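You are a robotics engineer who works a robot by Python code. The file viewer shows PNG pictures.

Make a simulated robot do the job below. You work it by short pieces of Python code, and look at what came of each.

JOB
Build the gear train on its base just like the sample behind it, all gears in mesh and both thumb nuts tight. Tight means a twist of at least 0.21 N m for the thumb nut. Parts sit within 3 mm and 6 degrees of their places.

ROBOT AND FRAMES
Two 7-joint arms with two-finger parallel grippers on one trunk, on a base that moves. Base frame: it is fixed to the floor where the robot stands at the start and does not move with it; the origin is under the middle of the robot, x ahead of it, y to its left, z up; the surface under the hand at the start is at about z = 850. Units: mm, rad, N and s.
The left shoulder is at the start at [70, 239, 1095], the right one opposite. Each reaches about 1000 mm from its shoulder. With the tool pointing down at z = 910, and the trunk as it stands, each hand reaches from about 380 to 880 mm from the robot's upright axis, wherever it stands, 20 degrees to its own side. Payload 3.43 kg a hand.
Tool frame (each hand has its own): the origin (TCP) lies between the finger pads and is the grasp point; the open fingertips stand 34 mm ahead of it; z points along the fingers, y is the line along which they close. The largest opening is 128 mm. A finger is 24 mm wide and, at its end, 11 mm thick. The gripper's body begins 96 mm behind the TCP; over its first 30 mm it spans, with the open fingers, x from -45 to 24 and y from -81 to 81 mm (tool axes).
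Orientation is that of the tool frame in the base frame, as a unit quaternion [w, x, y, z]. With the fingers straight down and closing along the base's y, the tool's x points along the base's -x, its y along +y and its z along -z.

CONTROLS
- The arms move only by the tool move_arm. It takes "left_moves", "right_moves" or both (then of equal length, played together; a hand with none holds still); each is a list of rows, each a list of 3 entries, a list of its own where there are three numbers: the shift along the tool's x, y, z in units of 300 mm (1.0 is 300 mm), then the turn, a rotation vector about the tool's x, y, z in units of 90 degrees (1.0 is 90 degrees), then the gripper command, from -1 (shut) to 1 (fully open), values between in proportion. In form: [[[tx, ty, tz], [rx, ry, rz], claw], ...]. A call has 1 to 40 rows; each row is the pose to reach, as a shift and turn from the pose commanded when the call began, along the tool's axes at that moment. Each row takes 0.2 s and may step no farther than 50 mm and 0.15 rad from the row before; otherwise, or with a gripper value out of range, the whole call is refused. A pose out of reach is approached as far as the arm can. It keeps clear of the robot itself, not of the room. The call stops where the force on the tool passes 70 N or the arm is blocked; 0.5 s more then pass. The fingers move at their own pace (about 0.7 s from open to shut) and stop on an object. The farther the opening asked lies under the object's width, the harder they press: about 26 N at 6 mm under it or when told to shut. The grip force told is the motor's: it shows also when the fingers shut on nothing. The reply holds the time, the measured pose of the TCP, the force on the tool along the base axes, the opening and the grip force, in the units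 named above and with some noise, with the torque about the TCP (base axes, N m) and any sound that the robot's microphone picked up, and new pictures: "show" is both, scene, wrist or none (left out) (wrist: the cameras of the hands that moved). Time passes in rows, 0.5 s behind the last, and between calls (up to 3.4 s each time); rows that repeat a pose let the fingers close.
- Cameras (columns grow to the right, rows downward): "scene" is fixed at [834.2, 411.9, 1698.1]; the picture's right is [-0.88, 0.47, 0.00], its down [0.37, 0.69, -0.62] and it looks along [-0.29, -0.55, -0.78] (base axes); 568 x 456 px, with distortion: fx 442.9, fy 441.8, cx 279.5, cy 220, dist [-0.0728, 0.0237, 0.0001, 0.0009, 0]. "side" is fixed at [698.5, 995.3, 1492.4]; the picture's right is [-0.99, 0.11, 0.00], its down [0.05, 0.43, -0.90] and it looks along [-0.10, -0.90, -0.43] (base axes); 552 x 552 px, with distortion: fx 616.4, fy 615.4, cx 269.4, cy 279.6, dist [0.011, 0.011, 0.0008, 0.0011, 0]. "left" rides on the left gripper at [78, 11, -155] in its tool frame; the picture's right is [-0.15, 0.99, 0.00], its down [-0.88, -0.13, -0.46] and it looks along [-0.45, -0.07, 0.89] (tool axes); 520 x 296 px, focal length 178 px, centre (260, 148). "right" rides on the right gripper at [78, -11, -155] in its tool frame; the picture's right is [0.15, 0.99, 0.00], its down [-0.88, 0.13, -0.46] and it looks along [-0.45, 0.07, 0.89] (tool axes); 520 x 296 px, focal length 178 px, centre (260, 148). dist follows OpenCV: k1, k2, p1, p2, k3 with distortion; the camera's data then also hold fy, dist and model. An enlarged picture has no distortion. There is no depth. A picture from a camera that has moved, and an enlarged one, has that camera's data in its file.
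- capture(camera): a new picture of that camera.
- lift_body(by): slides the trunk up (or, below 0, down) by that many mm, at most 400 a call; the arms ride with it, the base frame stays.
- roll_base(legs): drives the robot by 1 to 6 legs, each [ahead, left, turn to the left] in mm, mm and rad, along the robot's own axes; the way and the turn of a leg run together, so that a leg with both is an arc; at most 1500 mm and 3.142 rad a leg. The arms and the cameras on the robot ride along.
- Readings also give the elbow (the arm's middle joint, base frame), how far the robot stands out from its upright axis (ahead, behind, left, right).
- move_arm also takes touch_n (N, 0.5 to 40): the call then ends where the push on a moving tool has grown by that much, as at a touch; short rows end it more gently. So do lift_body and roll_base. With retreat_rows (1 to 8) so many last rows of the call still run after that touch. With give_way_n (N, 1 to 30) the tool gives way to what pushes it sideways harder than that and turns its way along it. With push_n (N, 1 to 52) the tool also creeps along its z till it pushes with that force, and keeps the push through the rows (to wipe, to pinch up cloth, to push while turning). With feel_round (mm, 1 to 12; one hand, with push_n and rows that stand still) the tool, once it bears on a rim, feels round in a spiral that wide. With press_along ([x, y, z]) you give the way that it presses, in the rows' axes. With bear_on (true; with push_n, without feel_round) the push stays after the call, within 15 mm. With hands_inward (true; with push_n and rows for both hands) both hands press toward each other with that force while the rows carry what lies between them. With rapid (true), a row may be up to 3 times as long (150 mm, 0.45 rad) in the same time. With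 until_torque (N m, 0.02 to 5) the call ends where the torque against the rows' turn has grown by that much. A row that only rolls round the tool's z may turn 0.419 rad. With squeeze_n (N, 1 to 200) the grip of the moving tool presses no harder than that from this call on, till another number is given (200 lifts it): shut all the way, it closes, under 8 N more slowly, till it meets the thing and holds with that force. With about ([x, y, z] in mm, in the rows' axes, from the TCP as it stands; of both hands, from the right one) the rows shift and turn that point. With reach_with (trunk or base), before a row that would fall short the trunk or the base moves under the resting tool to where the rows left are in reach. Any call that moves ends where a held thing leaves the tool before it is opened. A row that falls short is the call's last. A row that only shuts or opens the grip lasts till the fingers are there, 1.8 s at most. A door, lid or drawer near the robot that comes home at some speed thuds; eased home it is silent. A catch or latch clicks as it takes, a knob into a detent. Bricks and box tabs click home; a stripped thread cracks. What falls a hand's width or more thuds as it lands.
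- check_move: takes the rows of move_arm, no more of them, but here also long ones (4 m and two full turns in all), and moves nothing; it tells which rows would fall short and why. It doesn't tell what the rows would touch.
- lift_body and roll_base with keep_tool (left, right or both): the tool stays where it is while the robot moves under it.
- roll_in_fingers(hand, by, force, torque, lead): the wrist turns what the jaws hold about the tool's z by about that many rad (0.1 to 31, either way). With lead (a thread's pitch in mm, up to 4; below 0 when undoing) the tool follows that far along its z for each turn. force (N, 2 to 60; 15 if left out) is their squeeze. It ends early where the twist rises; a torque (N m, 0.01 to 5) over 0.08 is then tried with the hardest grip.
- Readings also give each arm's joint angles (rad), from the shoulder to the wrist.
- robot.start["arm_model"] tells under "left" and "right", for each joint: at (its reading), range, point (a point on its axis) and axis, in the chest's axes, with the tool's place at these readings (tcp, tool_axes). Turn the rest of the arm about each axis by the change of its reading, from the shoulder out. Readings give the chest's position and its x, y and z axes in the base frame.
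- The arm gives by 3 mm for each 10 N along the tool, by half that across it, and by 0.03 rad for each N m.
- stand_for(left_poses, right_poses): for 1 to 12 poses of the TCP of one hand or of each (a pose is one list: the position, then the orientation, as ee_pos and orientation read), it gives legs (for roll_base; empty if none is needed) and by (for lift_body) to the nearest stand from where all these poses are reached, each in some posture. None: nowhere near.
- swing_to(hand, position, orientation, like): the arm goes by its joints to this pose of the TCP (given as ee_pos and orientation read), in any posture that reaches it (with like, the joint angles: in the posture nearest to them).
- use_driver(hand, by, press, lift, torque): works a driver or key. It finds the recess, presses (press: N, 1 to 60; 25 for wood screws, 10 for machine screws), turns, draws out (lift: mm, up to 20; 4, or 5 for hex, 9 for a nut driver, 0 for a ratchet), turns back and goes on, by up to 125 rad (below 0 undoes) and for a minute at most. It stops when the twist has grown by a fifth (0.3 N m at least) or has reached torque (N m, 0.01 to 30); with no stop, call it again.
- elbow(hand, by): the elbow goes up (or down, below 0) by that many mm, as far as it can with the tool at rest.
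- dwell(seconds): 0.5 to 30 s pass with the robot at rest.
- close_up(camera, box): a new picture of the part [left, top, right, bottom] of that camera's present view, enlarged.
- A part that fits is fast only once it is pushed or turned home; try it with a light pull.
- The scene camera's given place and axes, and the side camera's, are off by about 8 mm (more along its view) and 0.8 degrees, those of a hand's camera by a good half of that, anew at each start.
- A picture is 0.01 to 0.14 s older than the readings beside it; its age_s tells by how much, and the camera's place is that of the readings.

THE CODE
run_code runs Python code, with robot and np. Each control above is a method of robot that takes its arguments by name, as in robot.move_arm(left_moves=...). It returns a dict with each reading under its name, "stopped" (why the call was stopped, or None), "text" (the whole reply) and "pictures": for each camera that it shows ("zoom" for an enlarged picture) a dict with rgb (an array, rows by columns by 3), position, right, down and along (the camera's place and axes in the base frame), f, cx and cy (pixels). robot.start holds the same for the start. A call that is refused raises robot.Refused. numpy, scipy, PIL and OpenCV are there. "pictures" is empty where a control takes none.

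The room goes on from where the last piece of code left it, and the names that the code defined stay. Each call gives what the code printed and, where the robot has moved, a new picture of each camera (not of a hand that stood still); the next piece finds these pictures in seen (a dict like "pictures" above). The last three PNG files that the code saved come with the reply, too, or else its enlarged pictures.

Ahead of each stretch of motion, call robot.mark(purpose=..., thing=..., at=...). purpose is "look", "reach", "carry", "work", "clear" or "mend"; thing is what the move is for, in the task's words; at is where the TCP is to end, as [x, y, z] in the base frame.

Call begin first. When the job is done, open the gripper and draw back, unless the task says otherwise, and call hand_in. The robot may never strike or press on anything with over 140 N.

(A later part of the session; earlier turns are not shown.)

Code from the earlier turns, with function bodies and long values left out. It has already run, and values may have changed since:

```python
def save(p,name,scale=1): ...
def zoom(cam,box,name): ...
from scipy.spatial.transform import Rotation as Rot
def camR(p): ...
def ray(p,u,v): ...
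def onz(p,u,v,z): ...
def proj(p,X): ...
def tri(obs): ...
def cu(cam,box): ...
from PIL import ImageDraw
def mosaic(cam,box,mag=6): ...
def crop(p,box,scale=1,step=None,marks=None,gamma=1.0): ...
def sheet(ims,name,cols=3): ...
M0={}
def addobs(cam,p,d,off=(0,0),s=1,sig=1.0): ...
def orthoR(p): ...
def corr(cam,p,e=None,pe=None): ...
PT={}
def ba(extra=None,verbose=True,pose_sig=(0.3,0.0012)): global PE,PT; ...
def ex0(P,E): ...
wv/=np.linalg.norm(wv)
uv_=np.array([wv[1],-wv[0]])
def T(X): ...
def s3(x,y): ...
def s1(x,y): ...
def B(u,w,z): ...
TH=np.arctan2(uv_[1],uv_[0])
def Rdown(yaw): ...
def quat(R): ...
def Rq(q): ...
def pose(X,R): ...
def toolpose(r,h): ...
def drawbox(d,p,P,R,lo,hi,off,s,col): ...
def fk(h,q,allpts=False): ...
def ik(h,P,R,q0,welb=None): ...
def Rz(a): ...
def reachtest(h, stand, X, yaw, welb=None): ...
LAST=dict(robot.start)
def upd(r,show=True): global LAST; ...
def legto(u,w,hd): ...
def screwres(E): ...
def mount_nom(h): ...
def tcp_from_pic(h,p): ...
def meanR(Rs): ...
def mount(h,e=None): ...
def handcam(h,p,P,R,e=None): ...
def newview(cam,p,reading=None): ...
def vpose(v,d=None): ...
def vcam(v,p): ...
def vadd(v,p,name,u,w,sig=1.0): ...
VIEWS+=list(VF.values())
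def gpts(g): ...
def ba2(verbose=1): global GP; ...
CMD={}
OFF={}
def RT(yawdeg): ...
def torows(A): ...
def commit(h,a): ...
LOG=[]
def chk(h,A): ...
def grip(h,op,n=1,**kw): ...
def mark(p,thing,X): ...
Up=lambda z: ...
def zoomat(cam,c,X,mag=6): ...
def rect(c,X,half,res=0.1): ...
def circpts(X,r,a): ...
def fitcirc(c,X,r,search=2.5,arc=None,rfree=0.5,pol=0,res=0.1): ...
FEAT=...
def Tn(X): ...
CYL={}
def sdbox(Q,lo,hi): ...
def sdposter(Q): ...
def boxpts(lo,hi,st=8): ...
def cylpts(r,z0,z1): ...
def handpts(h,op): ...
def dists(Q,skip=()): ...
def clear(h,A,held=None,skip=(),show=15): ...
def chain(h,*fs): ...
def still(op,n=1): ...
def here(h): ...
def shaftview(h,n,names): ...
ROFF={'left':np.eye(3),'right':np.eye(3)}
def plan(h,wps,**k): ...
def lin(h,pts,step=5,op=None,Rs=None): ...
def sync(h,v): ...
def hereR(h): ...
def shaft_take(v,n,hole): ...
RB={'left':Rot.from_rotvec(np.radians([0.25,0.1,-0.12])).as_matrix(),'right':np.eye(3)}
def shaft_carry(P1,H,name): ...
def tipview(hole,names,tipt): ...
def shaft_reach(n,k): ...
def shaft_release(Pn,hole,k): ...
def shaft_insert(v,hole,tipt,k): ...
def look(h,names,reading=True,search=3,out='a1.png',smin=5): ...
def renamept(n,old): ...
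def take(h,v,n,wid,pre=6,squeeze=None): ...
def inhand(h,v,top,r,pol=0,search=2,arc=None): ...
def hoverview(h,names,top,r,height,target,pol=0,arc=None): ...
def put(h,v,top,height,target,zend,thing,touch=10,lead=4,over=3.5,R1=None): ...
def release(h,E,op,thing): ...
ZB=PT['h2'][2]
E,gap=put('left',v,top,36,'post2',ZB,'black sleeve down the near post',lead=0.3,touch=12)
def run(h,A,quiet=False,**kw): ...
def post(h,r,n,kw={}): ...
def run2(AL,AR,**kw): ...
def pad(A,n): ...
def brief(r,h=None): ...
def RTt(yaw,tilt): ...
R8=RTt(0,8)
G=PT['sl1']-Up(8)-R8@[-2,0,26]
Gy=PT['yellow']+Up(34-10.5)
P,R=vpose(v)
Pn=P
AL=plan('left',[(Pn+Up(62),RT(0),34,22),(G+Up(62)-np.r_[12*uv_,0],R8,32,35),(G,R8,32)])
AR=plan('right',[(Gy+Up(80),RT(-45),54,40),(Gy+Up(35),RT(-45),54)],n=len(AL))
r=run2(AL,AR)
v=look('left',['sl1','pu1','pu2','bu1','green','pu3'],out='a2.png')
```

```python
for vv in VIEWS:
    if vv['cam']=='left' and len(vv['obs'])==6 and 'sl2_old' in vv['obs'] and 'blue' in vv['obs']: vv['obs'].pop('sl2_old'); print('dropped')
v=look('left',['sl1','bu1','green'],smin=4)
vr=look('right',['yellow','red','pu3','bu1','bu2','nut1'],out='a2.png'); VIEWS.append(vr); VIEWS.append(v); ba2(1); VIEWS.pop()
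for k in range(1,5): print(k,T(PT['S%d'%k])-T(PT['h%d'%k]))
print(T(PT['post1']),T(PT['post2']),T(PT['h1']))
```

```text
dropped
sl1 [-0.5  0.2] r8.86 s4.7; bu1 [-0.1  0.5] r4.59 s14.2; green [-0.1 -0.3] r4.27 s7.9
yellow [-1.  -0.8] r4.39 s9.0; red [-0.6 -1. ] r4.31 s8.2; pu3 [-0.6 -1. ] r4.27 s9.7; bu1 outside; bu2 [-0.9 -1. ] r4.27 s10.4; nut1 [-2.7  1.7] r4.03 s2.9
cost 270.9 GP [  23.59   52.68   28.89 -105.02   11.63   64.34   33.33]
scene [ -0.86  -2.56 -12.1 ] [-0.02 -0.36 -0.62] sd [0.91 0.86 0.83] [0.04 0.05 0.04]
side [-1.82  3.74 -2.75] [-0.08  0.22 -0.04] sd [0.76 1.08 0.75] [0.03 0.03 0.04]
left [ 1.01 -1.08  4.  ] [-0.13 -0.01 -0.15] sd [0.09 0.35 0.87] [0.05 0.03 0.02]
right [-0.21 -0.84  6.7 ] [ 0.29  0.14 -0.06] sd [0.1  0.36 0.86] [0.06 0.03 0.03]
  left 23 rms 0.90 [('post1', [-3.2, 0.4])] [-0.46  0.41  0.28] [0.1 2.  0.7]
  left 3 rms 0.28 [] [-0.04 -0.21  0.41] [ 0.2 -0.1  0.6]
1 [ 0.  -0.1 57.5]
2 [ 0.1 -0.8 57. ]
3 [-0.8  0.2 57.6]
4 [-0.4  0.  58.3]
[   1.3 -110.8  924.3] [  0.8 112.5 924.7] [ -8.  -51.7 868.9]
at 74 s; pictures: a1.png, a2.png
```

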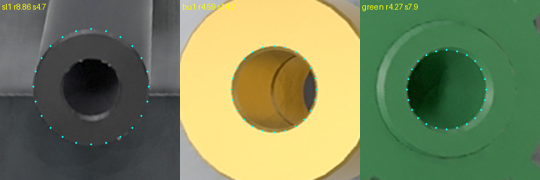

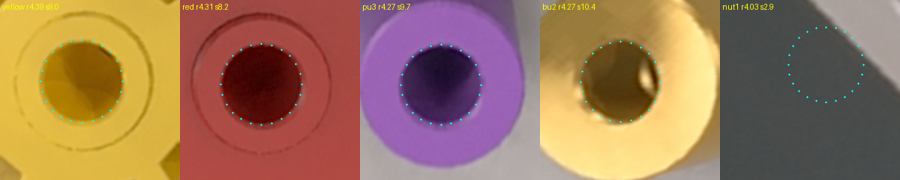

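```python
top=take('left',v,'sl1',18)
Pn=here('left'); H=PT['post1']+Up(36+8)-R8@top
A=plan('left',[(Pn+Up(40)-np.r_[6*uv_,0],R8,0,25),(B(70,-100,H[2]+16),R8,0,50),(H+Up(16),R8,0,12),(H,R8,0)],acc=13)
clear('left',A,held=(18,(cylpts(9,0,36)*[1,1,-1])@R8+top),skip=('table',))
mark('carry','second black sleeve to the far post',H); r=run('left',A)
v,top=hoverview('left',['scrB','scrC','scrD','post2','S1','S2','S3','S4','pu1','pu2','blue','red'],top,8.9,36,'post1',arc=[(-50,50),(130,230)])
```

```text
pose [263.7 -63.8 901.8] OFF [ 1.  -0.9 -0.7] ROFF [0.1  0.06 0.13]
top in tool [-1.718  0.294 16.985]
t 74.8 left T [263.1 -63.8 901.6] yaw 0.1 tilt [7.93 0.17] F [-0.5, -0.2, 0.4] M [-0.02, -0.01, 0.01] w 16.7 g 26.1 
    q [1.707, 0.131, -1.665, 1.443, -1.564, 1.478, -1.817] elb [ 109.8  252.6 1152.1]
   rows 1 meas-expected [-0.6  0.2 -0.2] rot [ 0.16 -0.03  0.11]
clear 12 {'sbase': (6.3, 0.0), 'box': (8.7, 0.0), 'post1': (9.4, 12)} | every row is in reach
t 77.8 left T [  -4.6 -112.8  987. ] yaw 0.1 tilt [7.93 0.17] F [1.1, 0.3, -0.2] M [0.04, -0.02, -0.02] w 16.6 g 26.1 
    q [1.934, 0.007, -1.515, 2.049, -1.347, 1.52, -1.087] elb [  84.2  204.  1250.7]
   rows 12 meas-expected [-2.5 -1.   2.1] rot [ 0.16 -0.03  0.11]
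scrB [-0.1  0.3] r2.06 s11.2; scrC [0.1 0.5] r2.06 s9.7; scrD [-0.1  0.5] r2.10 s10.4; post2 [0.  0.4] r2.96 s7.2; S1 [0.1 0.4] r2.97 s7.3; S2 [0.8 1.4] r2.45 s6.6; S3 [0.8 0.7] r2.49 s5.9; S4 [ 0.3 -0.2] r2.77 s6.5; pu1 [-0.1  0.5] r4.23 s9.8; pu2 [-0.1  0.8] r4.11 s6.3; blue [0.  0.5] r4.19 s8.0; red [-0.3  1. ] r4.19 s8.2
in hand [-2.19 -0.2  17.05] r 8.64 s 7.6
bottom-target [-1.8 -2.1  9.5]
at 78 s; pictures: scene, left, side, a1.png, a2.png
```

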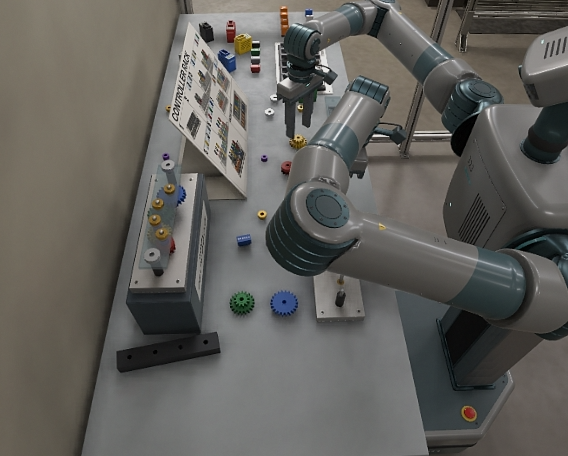

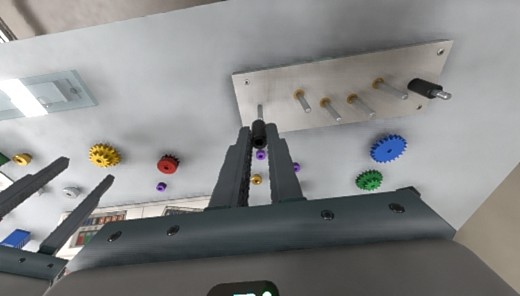

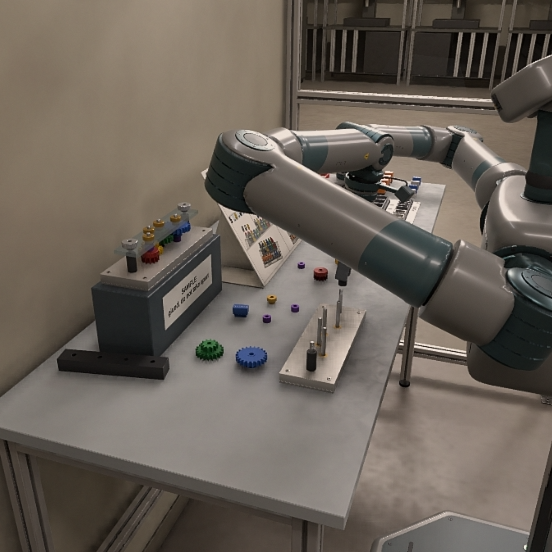

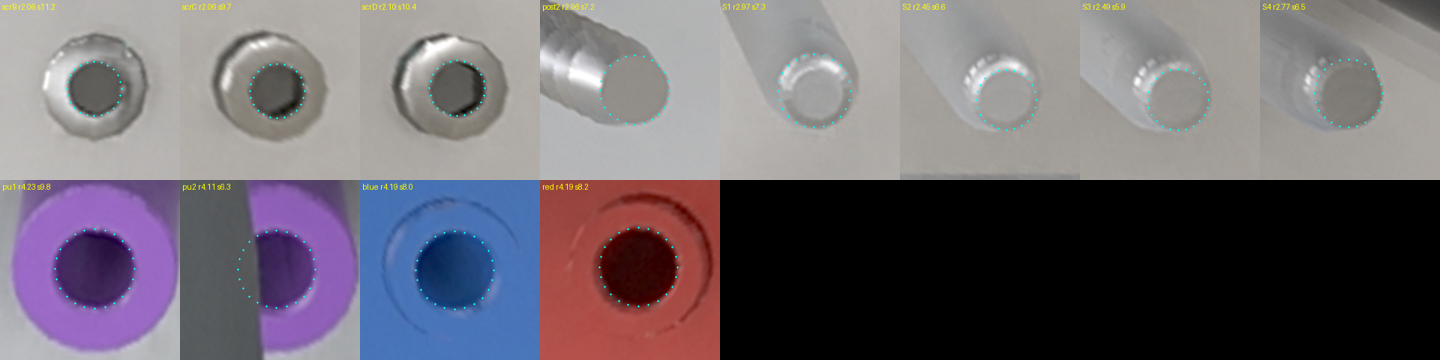

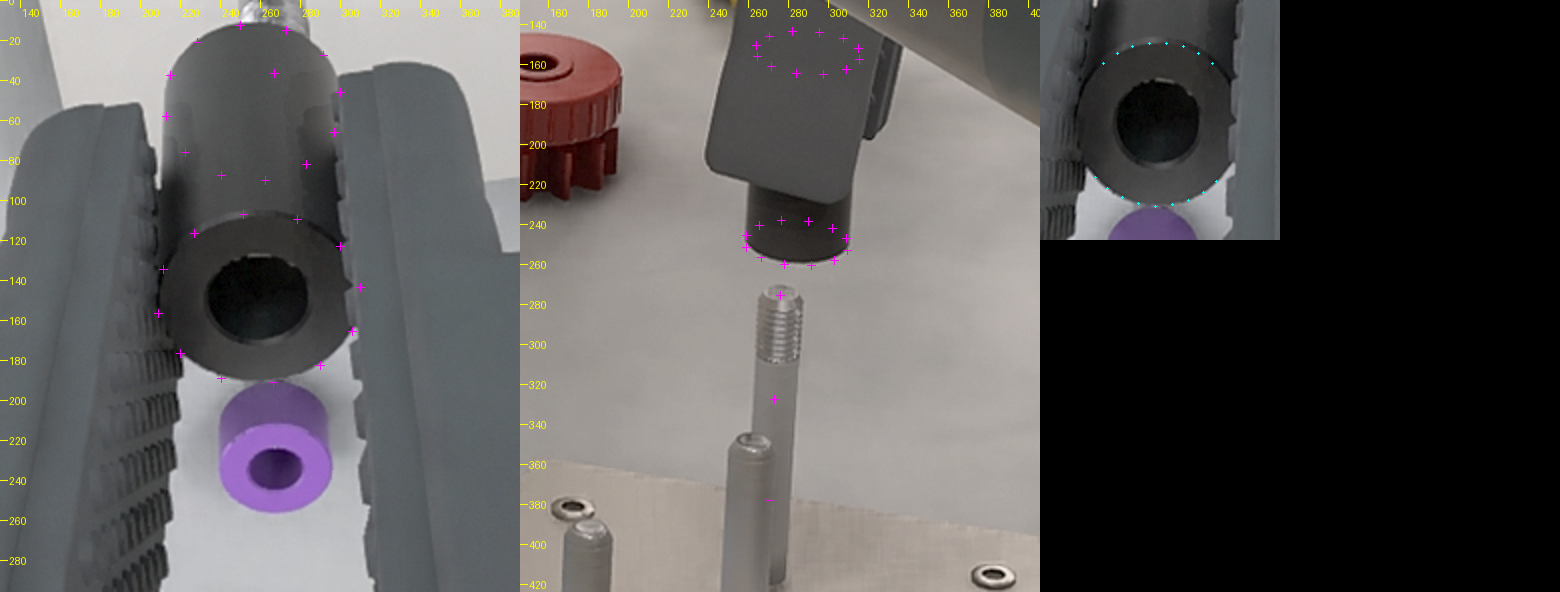

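```python
def put(h,v,top,height,target,zend,thing,touch=18,lead=4,over=3.0,R1=None):
    P,R=sync(h,v); R=R if R1 is None else R1; X=PT[target]-R@top+Up(height); E=X.copy(); E[2]+=zend-PT[target][2]
    mark('carry',thing,E)
    r=run(h,lin(h,[X+Up(lead),X-Up(2),E-Up(over)],step=[6,3,5],Rs=None if R1 is None else [R1,R1,R1]),touch_n=touch)
    gap=r[h+'_ee_pos'][2]-E[2]; print('above its seat by',round(gap,1)); return E,gap
ZB=PT['h2'][2]
E,gap=put('left',v,top,36,'post1',ZB,'second black sleeve down the far post')
```

```text
pose [  -5.1 -112.7  986.5] OFF [-1.8 -1.7  0.9] ROFF [0.01 0.   0.12]
t 81.4 left T [  -2.9 -109.9  923. ] yaw 0.0 tilt [ 8.03 -0.29] F [-4.7, -2.3, 10.8] M [0.0, 0.11, 0.0] w 16.6 g 26.0 
    q [1.836, 0.002, -1.614, 2.098, -1.489, 1.466, -1.038] elb [  96.   200.3 1207.7]
   rows 16 meas-expected [0.7 0.4 4.4] rot [-0.28  0.07 -0.03]
above its seat by 1.4
at 81 s; pictures: scene, left, side
```

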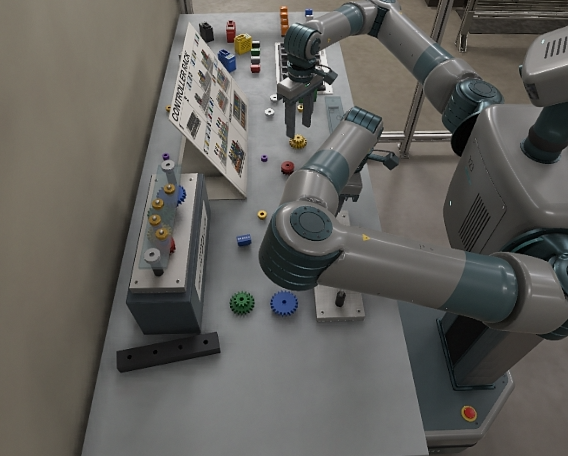

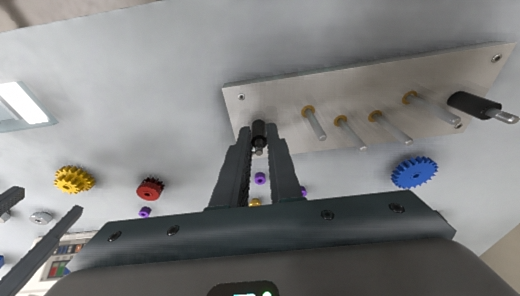

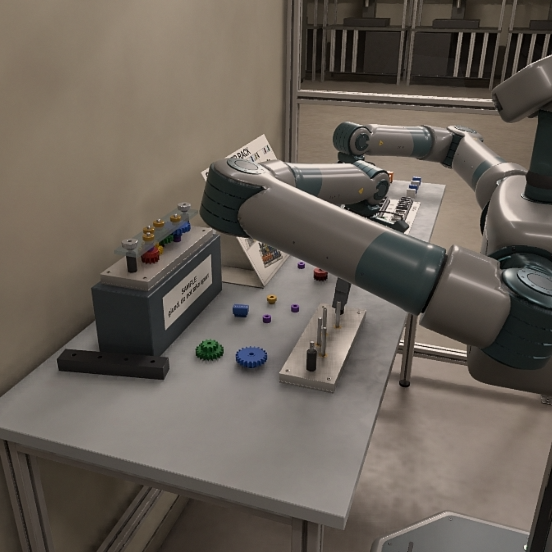

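```python
r=release('left',E,34,'second black sleeve')
PT['SL1']=np.array([*PT['post1'][:2],ZB+36]); CYL['SL1']=9
cs=corr('scene',M0['scene']); cd=corr('side',M0['side']); z0=PT['SD'][2]-0.85
def ring(d,c,X,r,off,s,col):
    uv=(proj(c,circpts(X,r,np.linspace(0,6.283,40)))-off)*s; d.line([tuple(a) for a in uv],fill=col)
ims=[]
for c,box in((cd,[560,480,920,840]),(cs,[250,1080,610,1560])):
    im0=crop(c,box,2.6,gamma=0.65); im=im0.copy(); d=ImageDraw.Draw(im)
    for n,zs_ in(('Ss1',[(0,8.5),(12,8.5)]),('Ss2',[(0,8.5),(12,8.5)]),('Ss3',[(24,8.5),(36,8.5)]),('Ss4',[(24,8.5),(36,8.5)])):
        for zz,rr in zs_: ring(d,c,np.array([*PT[n][:2],z0+zz]),rr,box[:2],2.6,(0,255,255))
    ims.append((im0,im))
sheet(ims[0],'a1.png',2); sheet(ims[1],'a2.png',2)
for n in('Ss1','Ss2','Ss3','Ss4','Sn1','Sn2'): print(n,T(PT[n])-[T(PT['Sn1'])[0],(T(PT['Sn1'])[1]+T(PT['Sn2'])[1])/2,z0])
for n in('h1','h2','h3','h4','post1','post2'): print(n,T(PT[n])-[1.05,0.85,ZB])
```

```text
t 82.3 left T [  -1.9 -109.   919.6] yaw 0.1 tilt [ 7.9  -0.19] F [-0.3, 0.1, 0.1] M [-0.02, 0.03, 0.03] w 33.8 g 0.1 
    q [1.836, 0.0, -1.616, 2.103, -1.491, 1.466, -1.035] elb [  99.2  197.6 1207.2]
   rows 2 meas-expected [ 1.9  0.8 -2. ] rot [-0.15  0.16  0.09]
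Ss1 [-10.    -52.35   58.085]
Ss2 [  7.7   -13.35   57.885]
Ss3 [ 8.2   25.75  57.785]
Ss4 [-9.4   59.75  58.185]
Sn1 [   0.    -111.45    59.985]
Sn2 [ -0.4   111.45   59.985]
h1 [ -9.15  -52.45   -0.018]
h2 [  8.75  -13.85   -0.018]
h3 [ 8.75  26.25   0.082]
h4 [-8.95  59.35  -0.018]
post1 [   0.25  -111.65    55.482]
post2 [ -0.25  111.65   55.782]
at 82 s; pictures: scene, left, side, a1.png, a2.png
```

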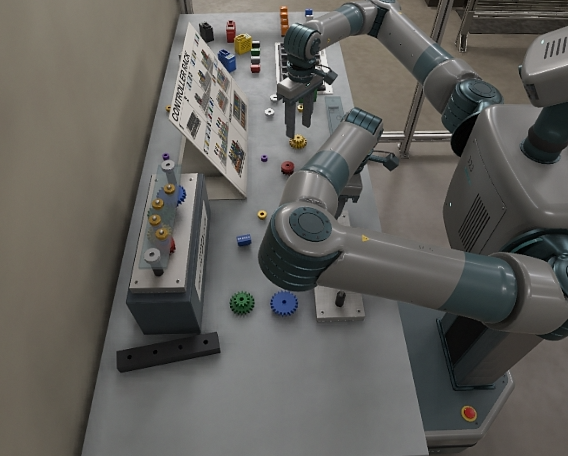

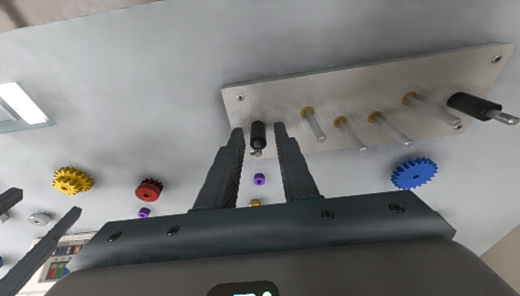

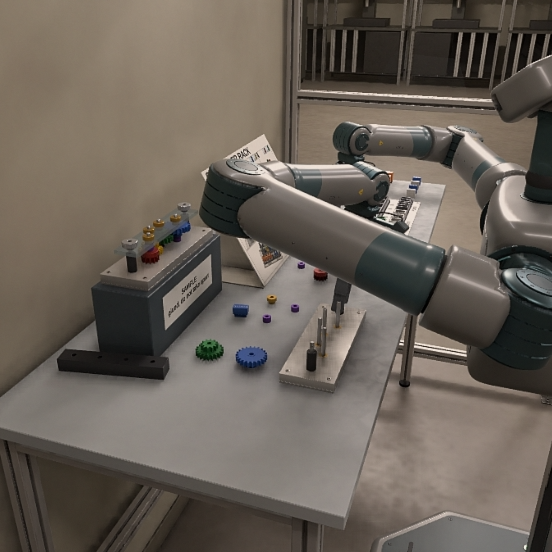

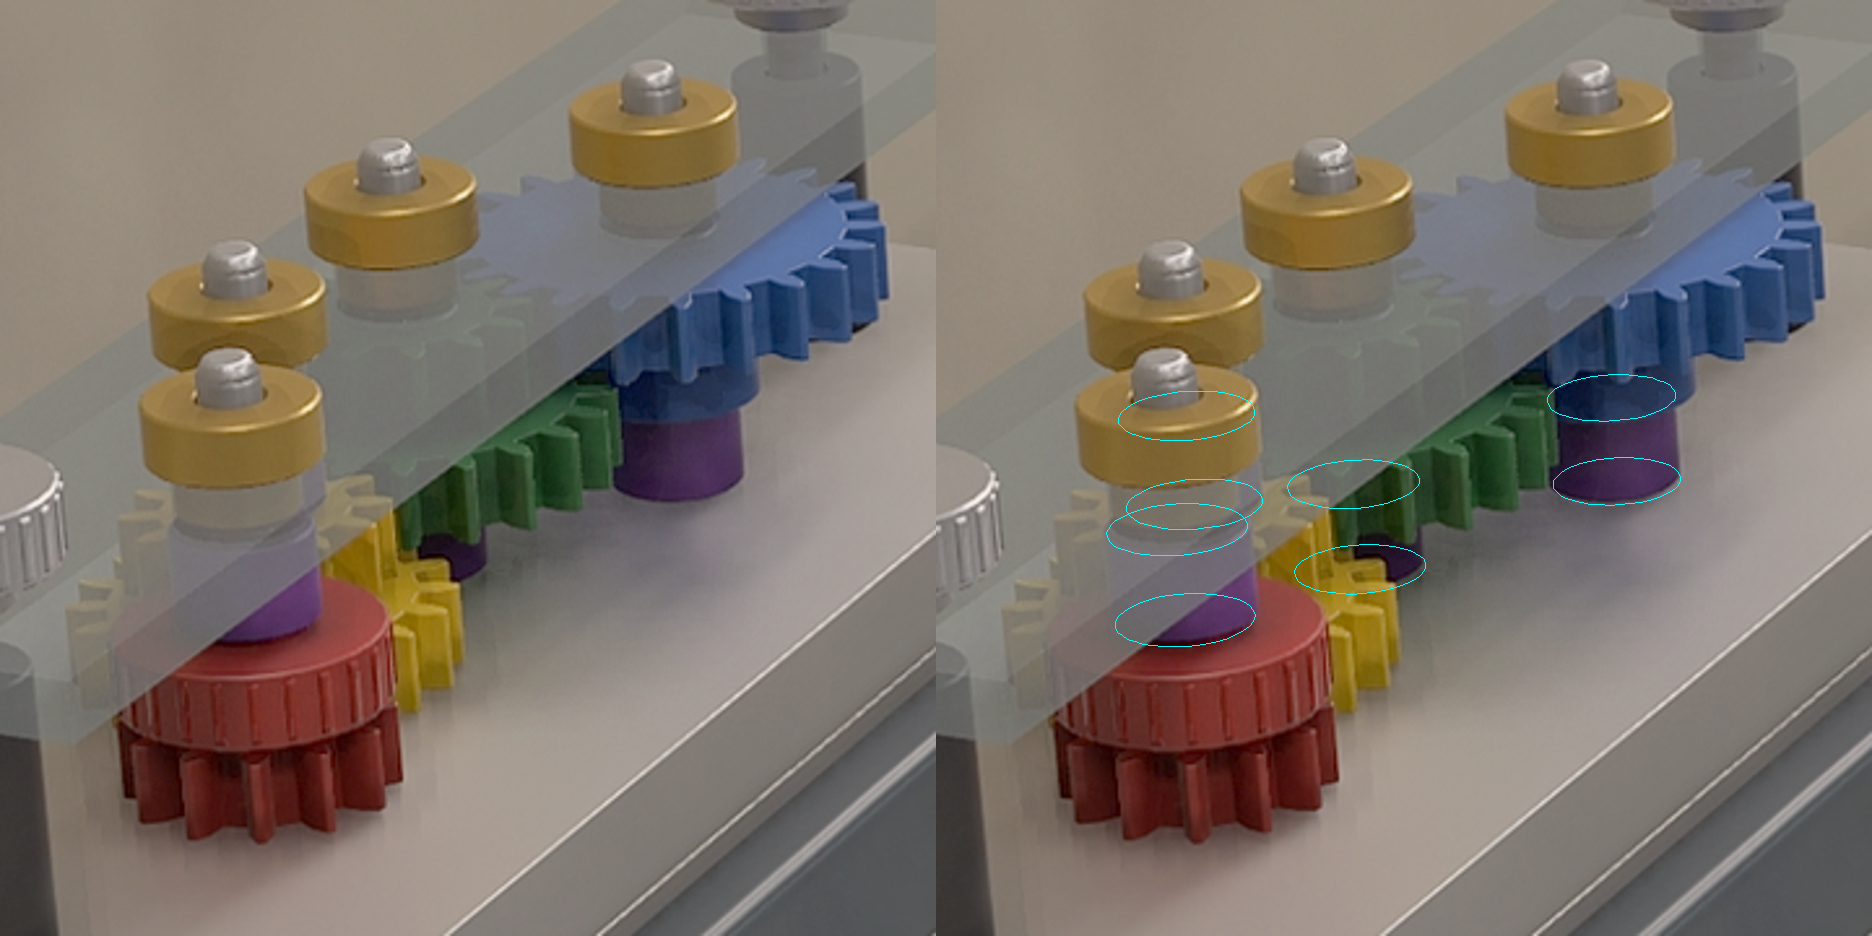

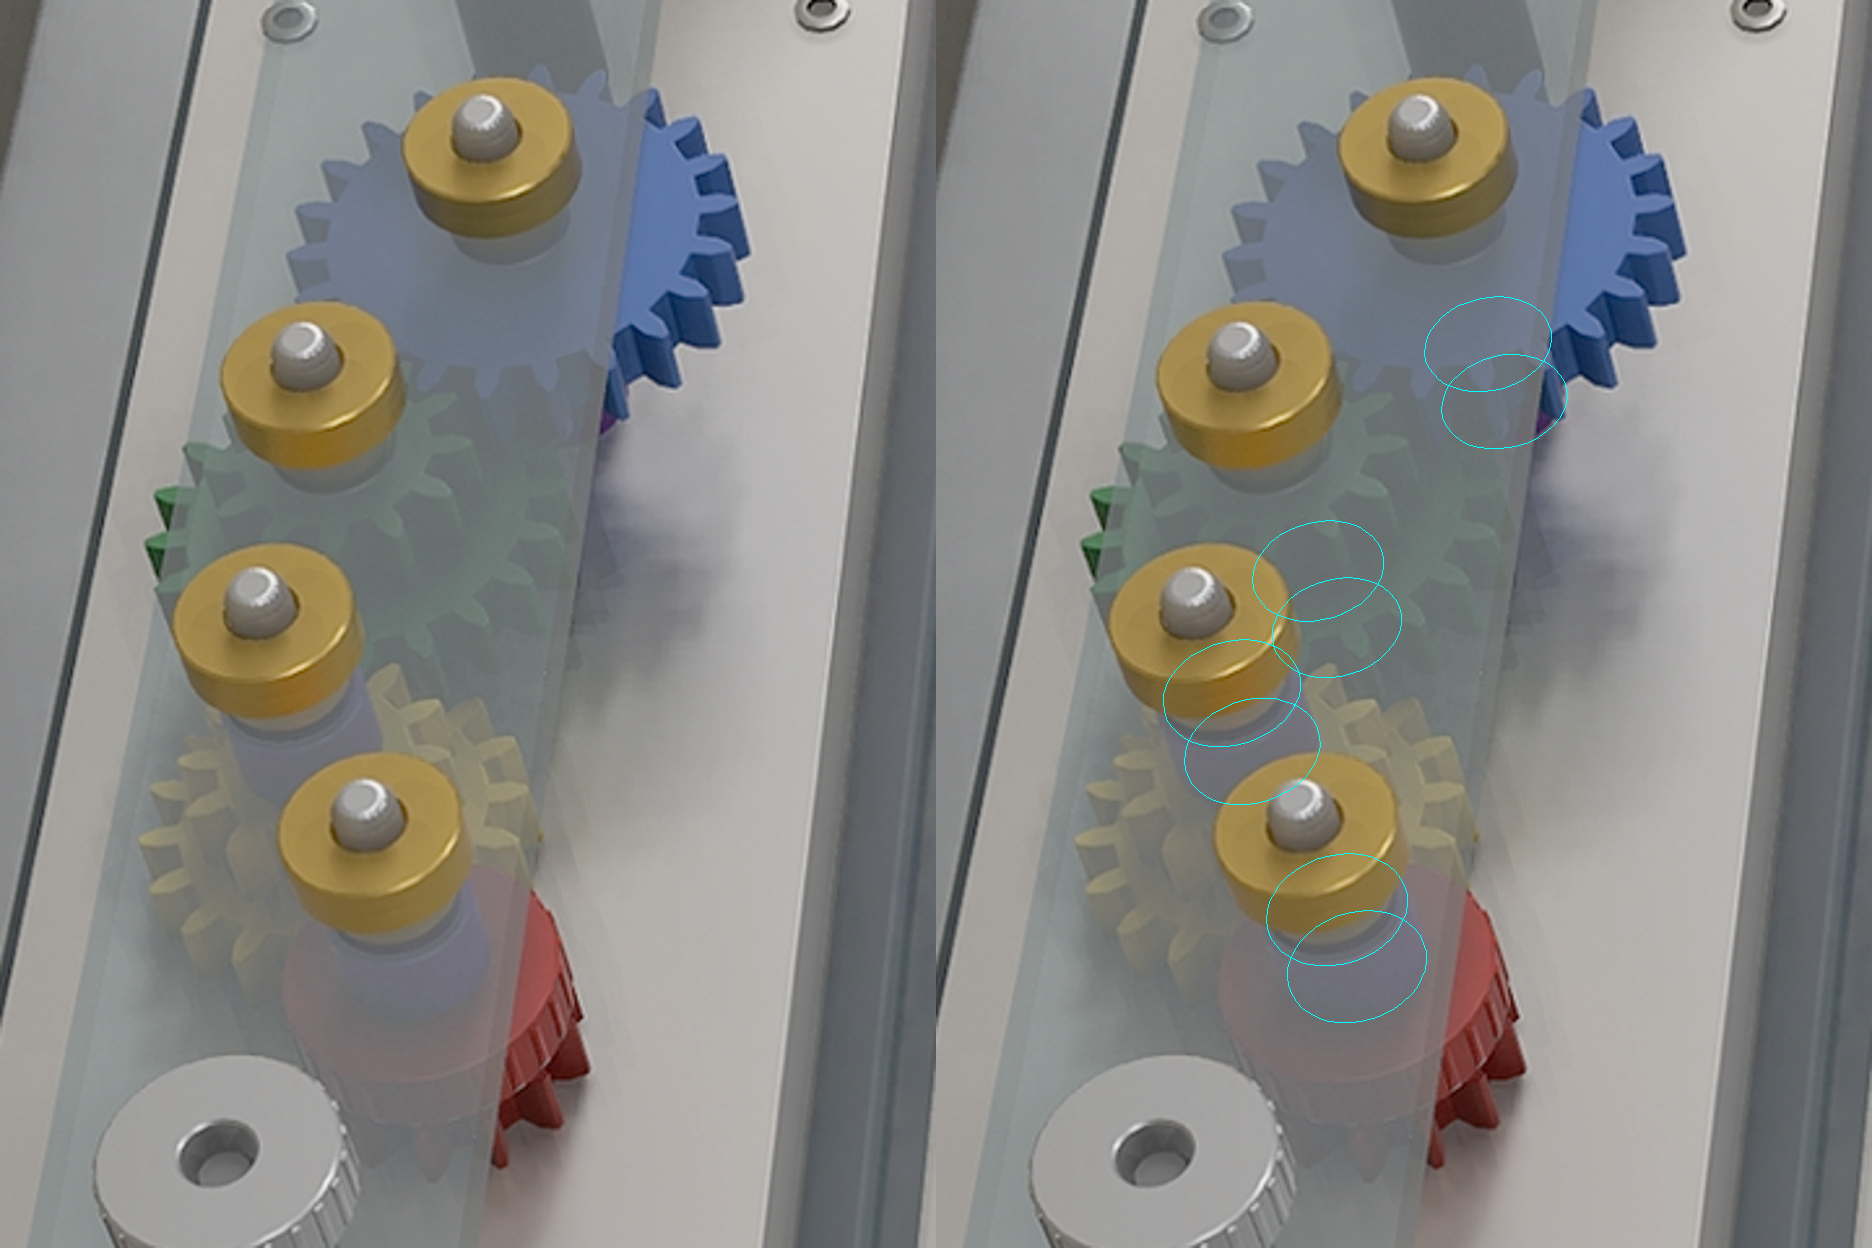

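```python
ZT=849.0
OFF['left']=np.array([0.,-0.5,0.])
G=PT['pu1'].copy(); G[2]=ZT+34+2.5; Pn=here('left'); print(T(G))
A=plan('left',[(Pn+Up(56),R8,34,20),(G+Up(85),RT(0),32,45),(G,RT(0),32)],vend=7)
clear('left',A); mark('reach','purple spacer',G); r=run('left',A)
FEAT.update({n:(8.4,0) for n in('pu1o',)})
v=look('left',['pu1','pu2','bu1','scrA','blue','red','pu3'])
```

```text
[ 103.2 -123.6  885.5]
clear 10 {'table': (3.0, 10), 'SL1': (6.0, 1.0), 'pu1': (7.5, 10), 'post1': (11.0, 1.7)} | every row is in reach
t 84.6 left T [ 104.1 -124.   885.8] yaw 0.0 tilt [ 0.05 -0.22] F [0.3, 0.5, 0.1] M [0.01, -0.03, 0.03] w 31.9 g 0.2 
    q [1.709, 0.04, -1.658, 1.738, -1.454, 1.463, -1.443] elb [ 109.   216.9 1154.6]
   rows 10 meas-expected [ 0.6 -0.8  0.3] rot [-0.22  0.05  0.04]
pu1 [-0.3  0.7] r4.07 s5.0; pu2 [-0.1  0.5] r4.27 s9.4; bu1 [-0.4  0.7] r4.27 s9.5; scrA [0.3 0.6] r2.10 s16.3; blue [0.2 0. ] r4.19 s5.9; red [0.  1.7] r4.23 s10.1; pu3 [-0.3  1.8] r4.15 s11.0
at 85 s; pictures: scene, left, side, a1.png
```

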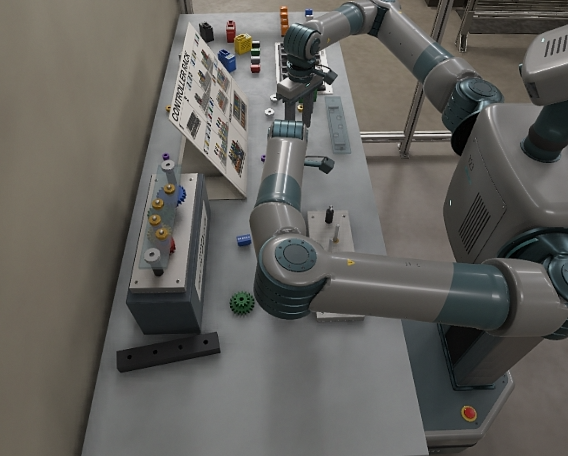

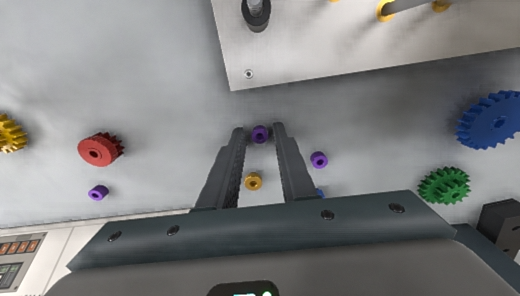

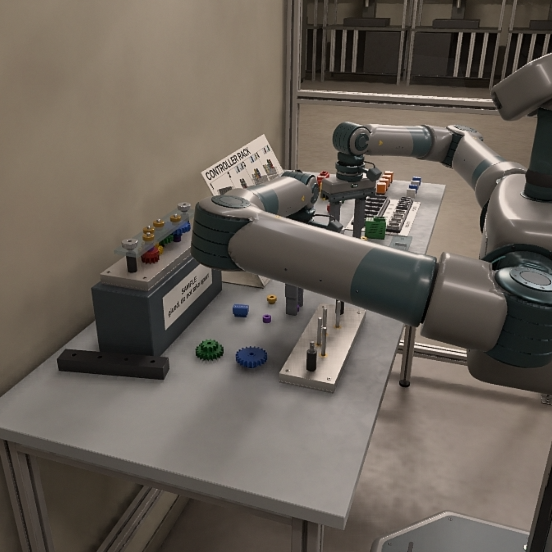

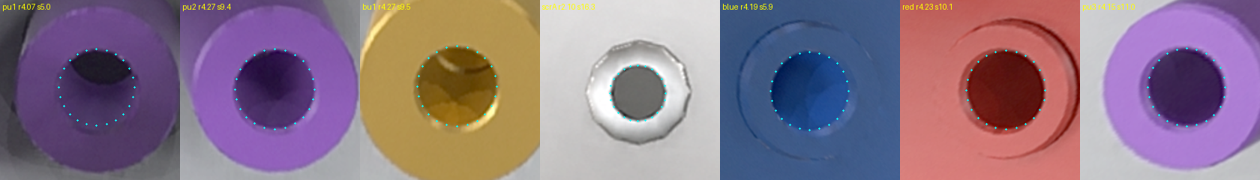

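```python
def refit(v,n,r,pol=0,arc=None,search=2):
    z=v['z'][n]; c=vcam(v,z); Y,rr,s,im=fitcirc(c,PT[n],r,search,pol=pol,arc=arc,rfree=0.4); vadd(v,z,n,*proj(c,Y)[0],0.8); print(n,T(Y)-T(PT[n]),rr,s); return im
im=refit(v,'pu1',8.8); im.save('a3.png')
top=take('left',v,'pu1',18)
Pn=here('left'); H=PT['S1']+Up(12+8)-RT(0)@top
A=plan('left',[(Pn+Up(105),RT(0),0,50),(H+Up(18),RT(0),0,14),(H,RT(0),0)],acc=14)
clear('left',A,held=(18,cylpts(9,24,37)),skip=('table',))
mark('carry','purple spacer to shaft 1',H); r=run('left',A)
v,top=hoverview('left',['scrB','scrC','scrD','post1','post2','S2','S3','S4','pu2','blue','red'],top,8.8,12,'S1',arc=[(-55,55),(125,235)])
```

```text
pu1 [0.  0.8 0. ] 8.879999999999999 5.499685
pose [ 104.2 -124.   886. ] OFF [ 0.7 -1.3  0.5] ROFF [-0.27  0.07  0.01]
top in tool [ 1.028  0.719 25.498]
t 85.6 left T [ 104.3 -123.6  886.3] yaw 0.0 tilt [ 0.03 -0.11] F [-1.1, -0.1, -0.6] M [0.03, 0.01, 0.0] w 16.6 g 26.2 
    q [1.71, 0.042, -1.658, 1.738, -1.45, 1.464, -1.445] elb [ 108.1  217.8 1152.2]
   rows 2 meas-expected [ 0.  -0.3  0.3] rot [-0.11  0.03  0.04]
clear 10 {'S1': (10.3, 10)} | every row is in reach
t 88.1 left T [ -7.6 -52.9 971.2] yaw 0.0 tilt [ 0.03 -0.11] F [0.2, 0.0, 0.4] M [0.01, -0.01, -0.02] w 16.6 g 25.8 
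    q [1.864, 0.168, -1.515, 2.136, -1.274, 1.503, -1.164] elb [  90.7  271.5 1223.1]
   rows 10 meas-expected [-1.1 -0.8 -0.8] rot [-0.11  0.03  0.04]
scrB [-0.2  0.4] r2.06 s16.6; scrC [-0.5  0.4] r2.06 s9.4; scrD [-0.6  0.4] r2.10 s8.6; post1 [-0.3  0.4] r2.96 s10.0; post2 [-0.5  0.4] r2.96 s7.3; S2 [0.  0.5] r2.89 s8.0; S3 [0.3 0.7] r2.45 s6.7; S4 [-0.1  0.5] r2.77 s6.8; pu2 [-0.4  0.5] r4.23 s9.2; blue [-0.7  0.5] r4.23 s7.7; red [-0.1  0.7] r4.19 s8.3
in hand [ 1.07 -0.16 25.5 ] r 8.9 s 9.5
bottom-target [-0.1 -1.1  7.2]
at 88 s; pictures: scene, left, side, a3.png, a1.png, a2.png
```

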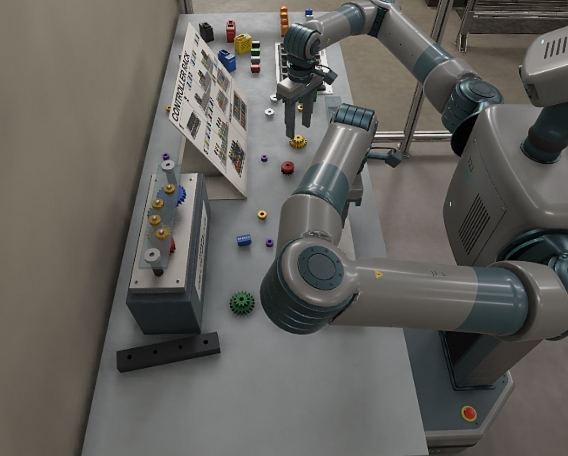

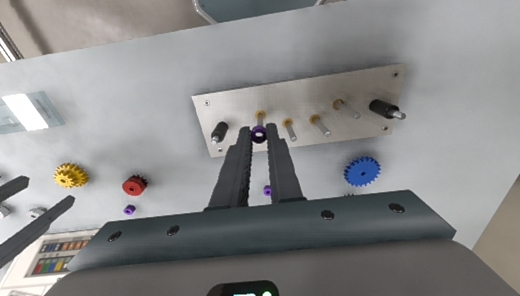

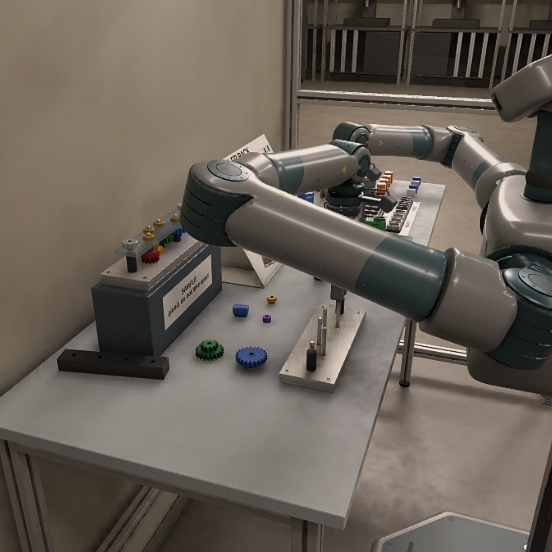

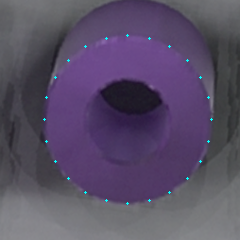

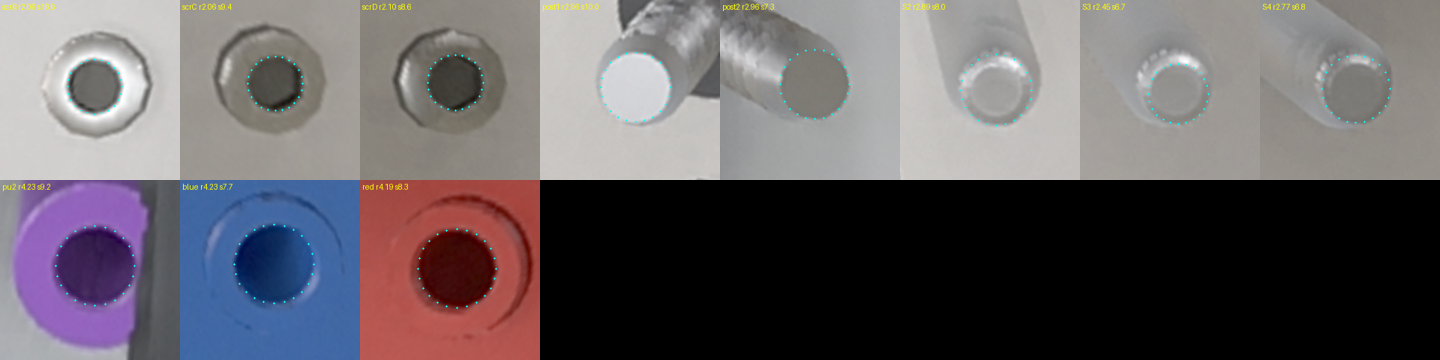

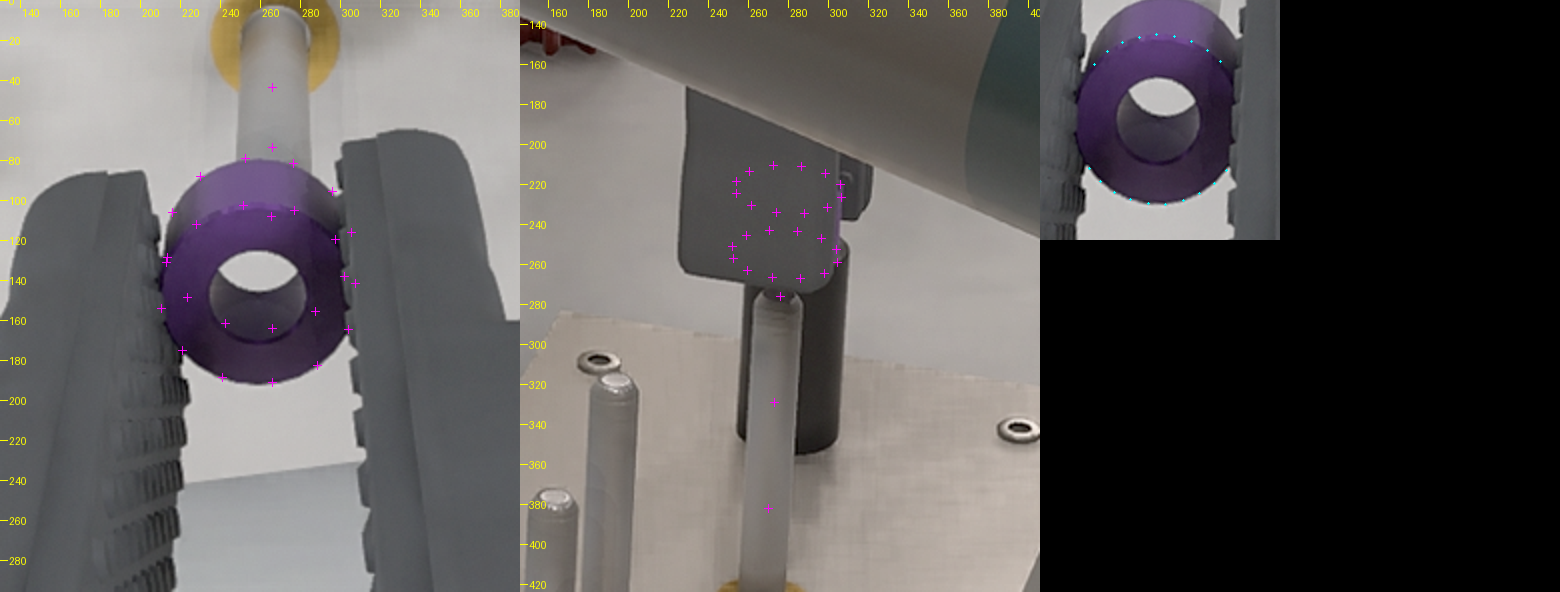

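```python
E,gap=put('left',v,top,12,'S1',ZB,'purple spacer down shaft 1',over=2.0,lead=3)
if gap<2:
    r=release('left',E,29,'purple spacer')
    PT['P1']=np.array([*PT['h1'][:2],ZB+12]); CYL['P1']=9; OFF['left']=(OFF['left']+np.array(r['left_ee_pos'])-CMD['left'][0])/2
    G=PT['pu2'].copy(); G[2]=ZT+34+2.5; Pn=here('left')
    A=plan('left',[(Pn+Up(82),RT(0),29,22),(G+Up(85),RT(0),32,45),(G,RT(0),32)],vend=7)
    clear('left',A); mark('reach','second purple spacer',G); r=run('left',A)
    FEAT['pu2']=(8.9,0)
    v=look('left',['pu2','bu1','scrA','blue','green','red','pu3'])
```

```text
pose [ -7.  -52.6 971.2] OFF [ 0.3 -2.1 -0.3] ROFF [-0.12  0.05  0.05]
t 91.5 left T [ -6.1 -51.6 905.9] yaw 0.0 tilt [-0.09 -0.14] F [-1.3, 0.4, 3.6] M [0.02, 0.03, 0.0] w 16.6 g 25.9 
    q [1.766, 0.161, -1.62, 2.178, -1.424, 1.445, -1.126] elb [ 104.1  269.4 1180.3]
   rows 15 meas-expected [ 0.6 -0.5  1.4] rot [-0.09  0.14  0.04]
above its seat by -0.6
t 92.3 left T [ -6.1 -51.4 906. ] yaw 0.0 tilt [-0.09 -0.14] F [0.2, -1.2, -0.1] M [-0.03, 0.01, -0.01] w 28.6 g 0.0 
    q [1.768, 0.161, -1.618, 2.178, -1.422, 1.445, -1.126] elb [ 104.1  269.4 1180.3]
   rows 2 meas-expected [ 0.7 -0.3 -0.5] rot [-0.09  0.14  0.04]
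clear 12 {'table': (3.0, 12), 'S2': (3.2, 1.0), 'base': (4.0, 0.0), 'P1': (5.4, 0.0), 'pu2': (7.5, 12), 'S1': (10.3, 0.0)} | every row is in reach
t 95.2 left T [144.5 -58.1 885.5] yaw 0.0 tilt [-0.14  0.09] F [-0.6, 0.5, 0.3] M [-0.01, 0.02, -0.01] w 31.7 g 0.1 
    q [1.693, 0.188, -1.649, 1.756, -1.463, 1.494, -1.571] elb [ 109.2  280.7 1148.3]
   rows 12 meas-expected [-0.8  1.2 -0. ] rot [0.14 0.09 0.04]
pu2 [-0.8  0.4] r8.88 s5.7; bu1 [-1.1  0.9] r4.35 s9.6; scrA [-0.2  0.5] r2.10 s13.6; blue [-0.7 -0.5] r4.23 s6.3; green [-1.2 -0.4] r4.23 s8.8; red [-0.4  2.1] r4.59 s12.3; pu3 [-0.8  2.3] r4.55 s12.7
at 95 s; pictures: scene, left, side, a1.png
```

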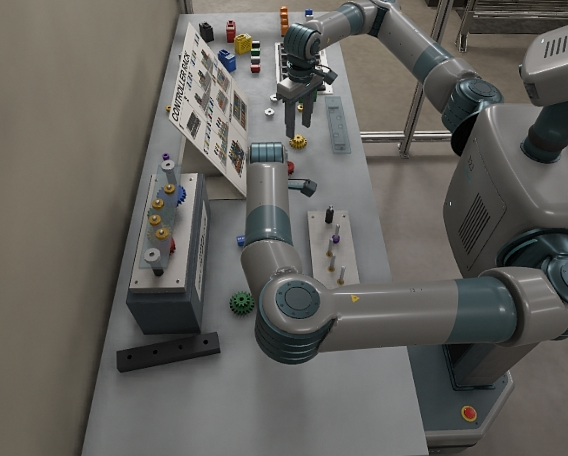

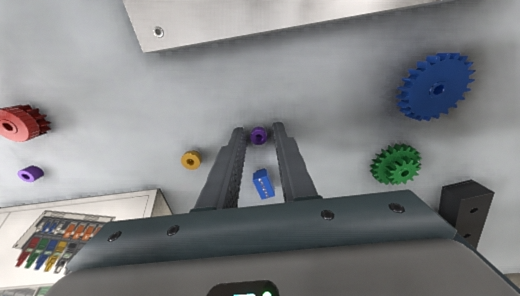

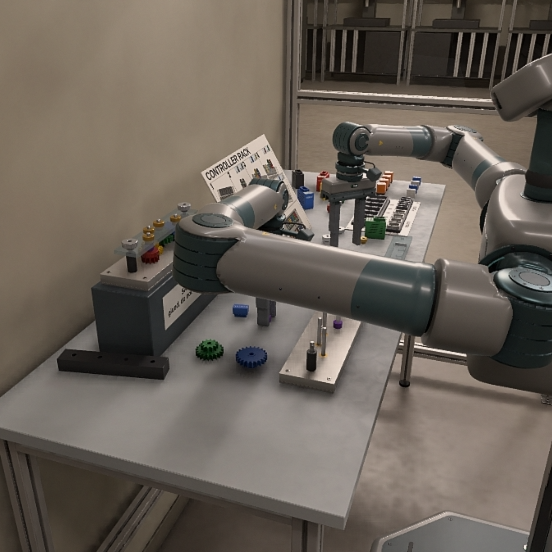

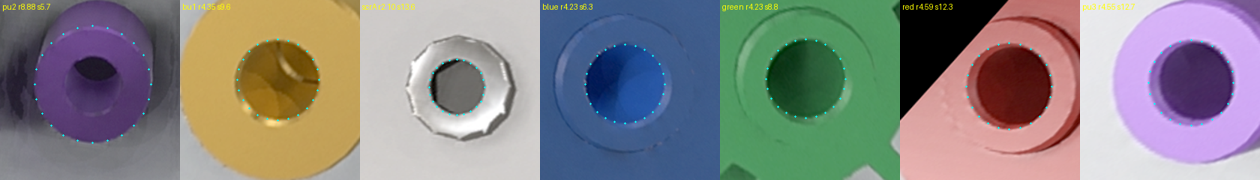

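```python
top=take('left',v,'pu2',18)
Pn=here('left'); H=PT['S2']+Up(12+8)-RT(0)@top
A=plan('left',[(Pn+Up(105),RT(0),0,50),(H+Up(18),RT(0),0,14),(H,RT(0),0)],acc=14)
clear('left',A,held=(18,cylpts(9,24,37)),skip=('table',))
mark('carry','second purple spacer to shaft 2',H); r=run('left',A)
v,top=hoverview('left',['scrB','scrC','scrD','post1','post2','S1','S3','S4','blue','red'],top,8.85,12,'S2',arc=[(-55,55),(125,235)])
```

```text
pose [145.2 -58.1 886.3] OFF [ 0.4 -1.4  0.3] ROFF [0.1  0.13 0.03]
top in tool [-0.561 -0.576 25.774]
t 95.8 left T [144.3 -58.  885.5] yaw 0.0 tilt [0.2  0.16] F [-0.8, 0.2, 0.1] M [0.03, 0.02, -0.01] w 16.9 g 26.1 
    q [1.695, 0.188, -1.651, 1.763, -1.47, 1.492, -1.564] elb [ 111.6  279.5 1149.5]
   rows 1 meas-expected [-0.7  0.5 -0.8] rot [ 0.06 -0.25  0.04]
clear 10 {'S2': (10.7, 10)} | every row is in reach
t 98.3 left T [  8.5 -13.1 973.3] yaw 0.0 tilt [-0.14  0.09] F [0.2, 0.1, -0.7] M [-0.03, 0.01, 0.0] w 16.9 g 26.2 
    q [1.857, 0.274, -1.513, 2.176, -1.272, 1.525, -1.227] elb [  90.1  317.1 1216.2]
   rows 10 meas-expected [-0.7  0.3  0.7] rot [0.14 0.09 0.04]
scrB [0.3 0.5] r2.06 s16.2; scrC [0.5 1. ] r2.06 s9.1; scrD [0.3 1. ] r2.10 s8.3; post1 [0.4 0.4] r3.00 s11.4; post2 [0.6 0.8] r2.92 s7.0; S1 [-0.5  0.7] r2.61 s9.7; S3 [0.8 0.7] r2.89 s7.4; S4 [0.4 0.2] r2.73 s7.4; blue [0.5 0.8] r4.23 s8.1; red [0.1 1.3] r4.19 s8.6
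in hand [-0.8  -0.2  25.77] r 8.91 s 9.3
bottom-target [ 0.  -0.1  7.6]
at 98 s; pictures: scene, left, side, a1.png, a2.png
```

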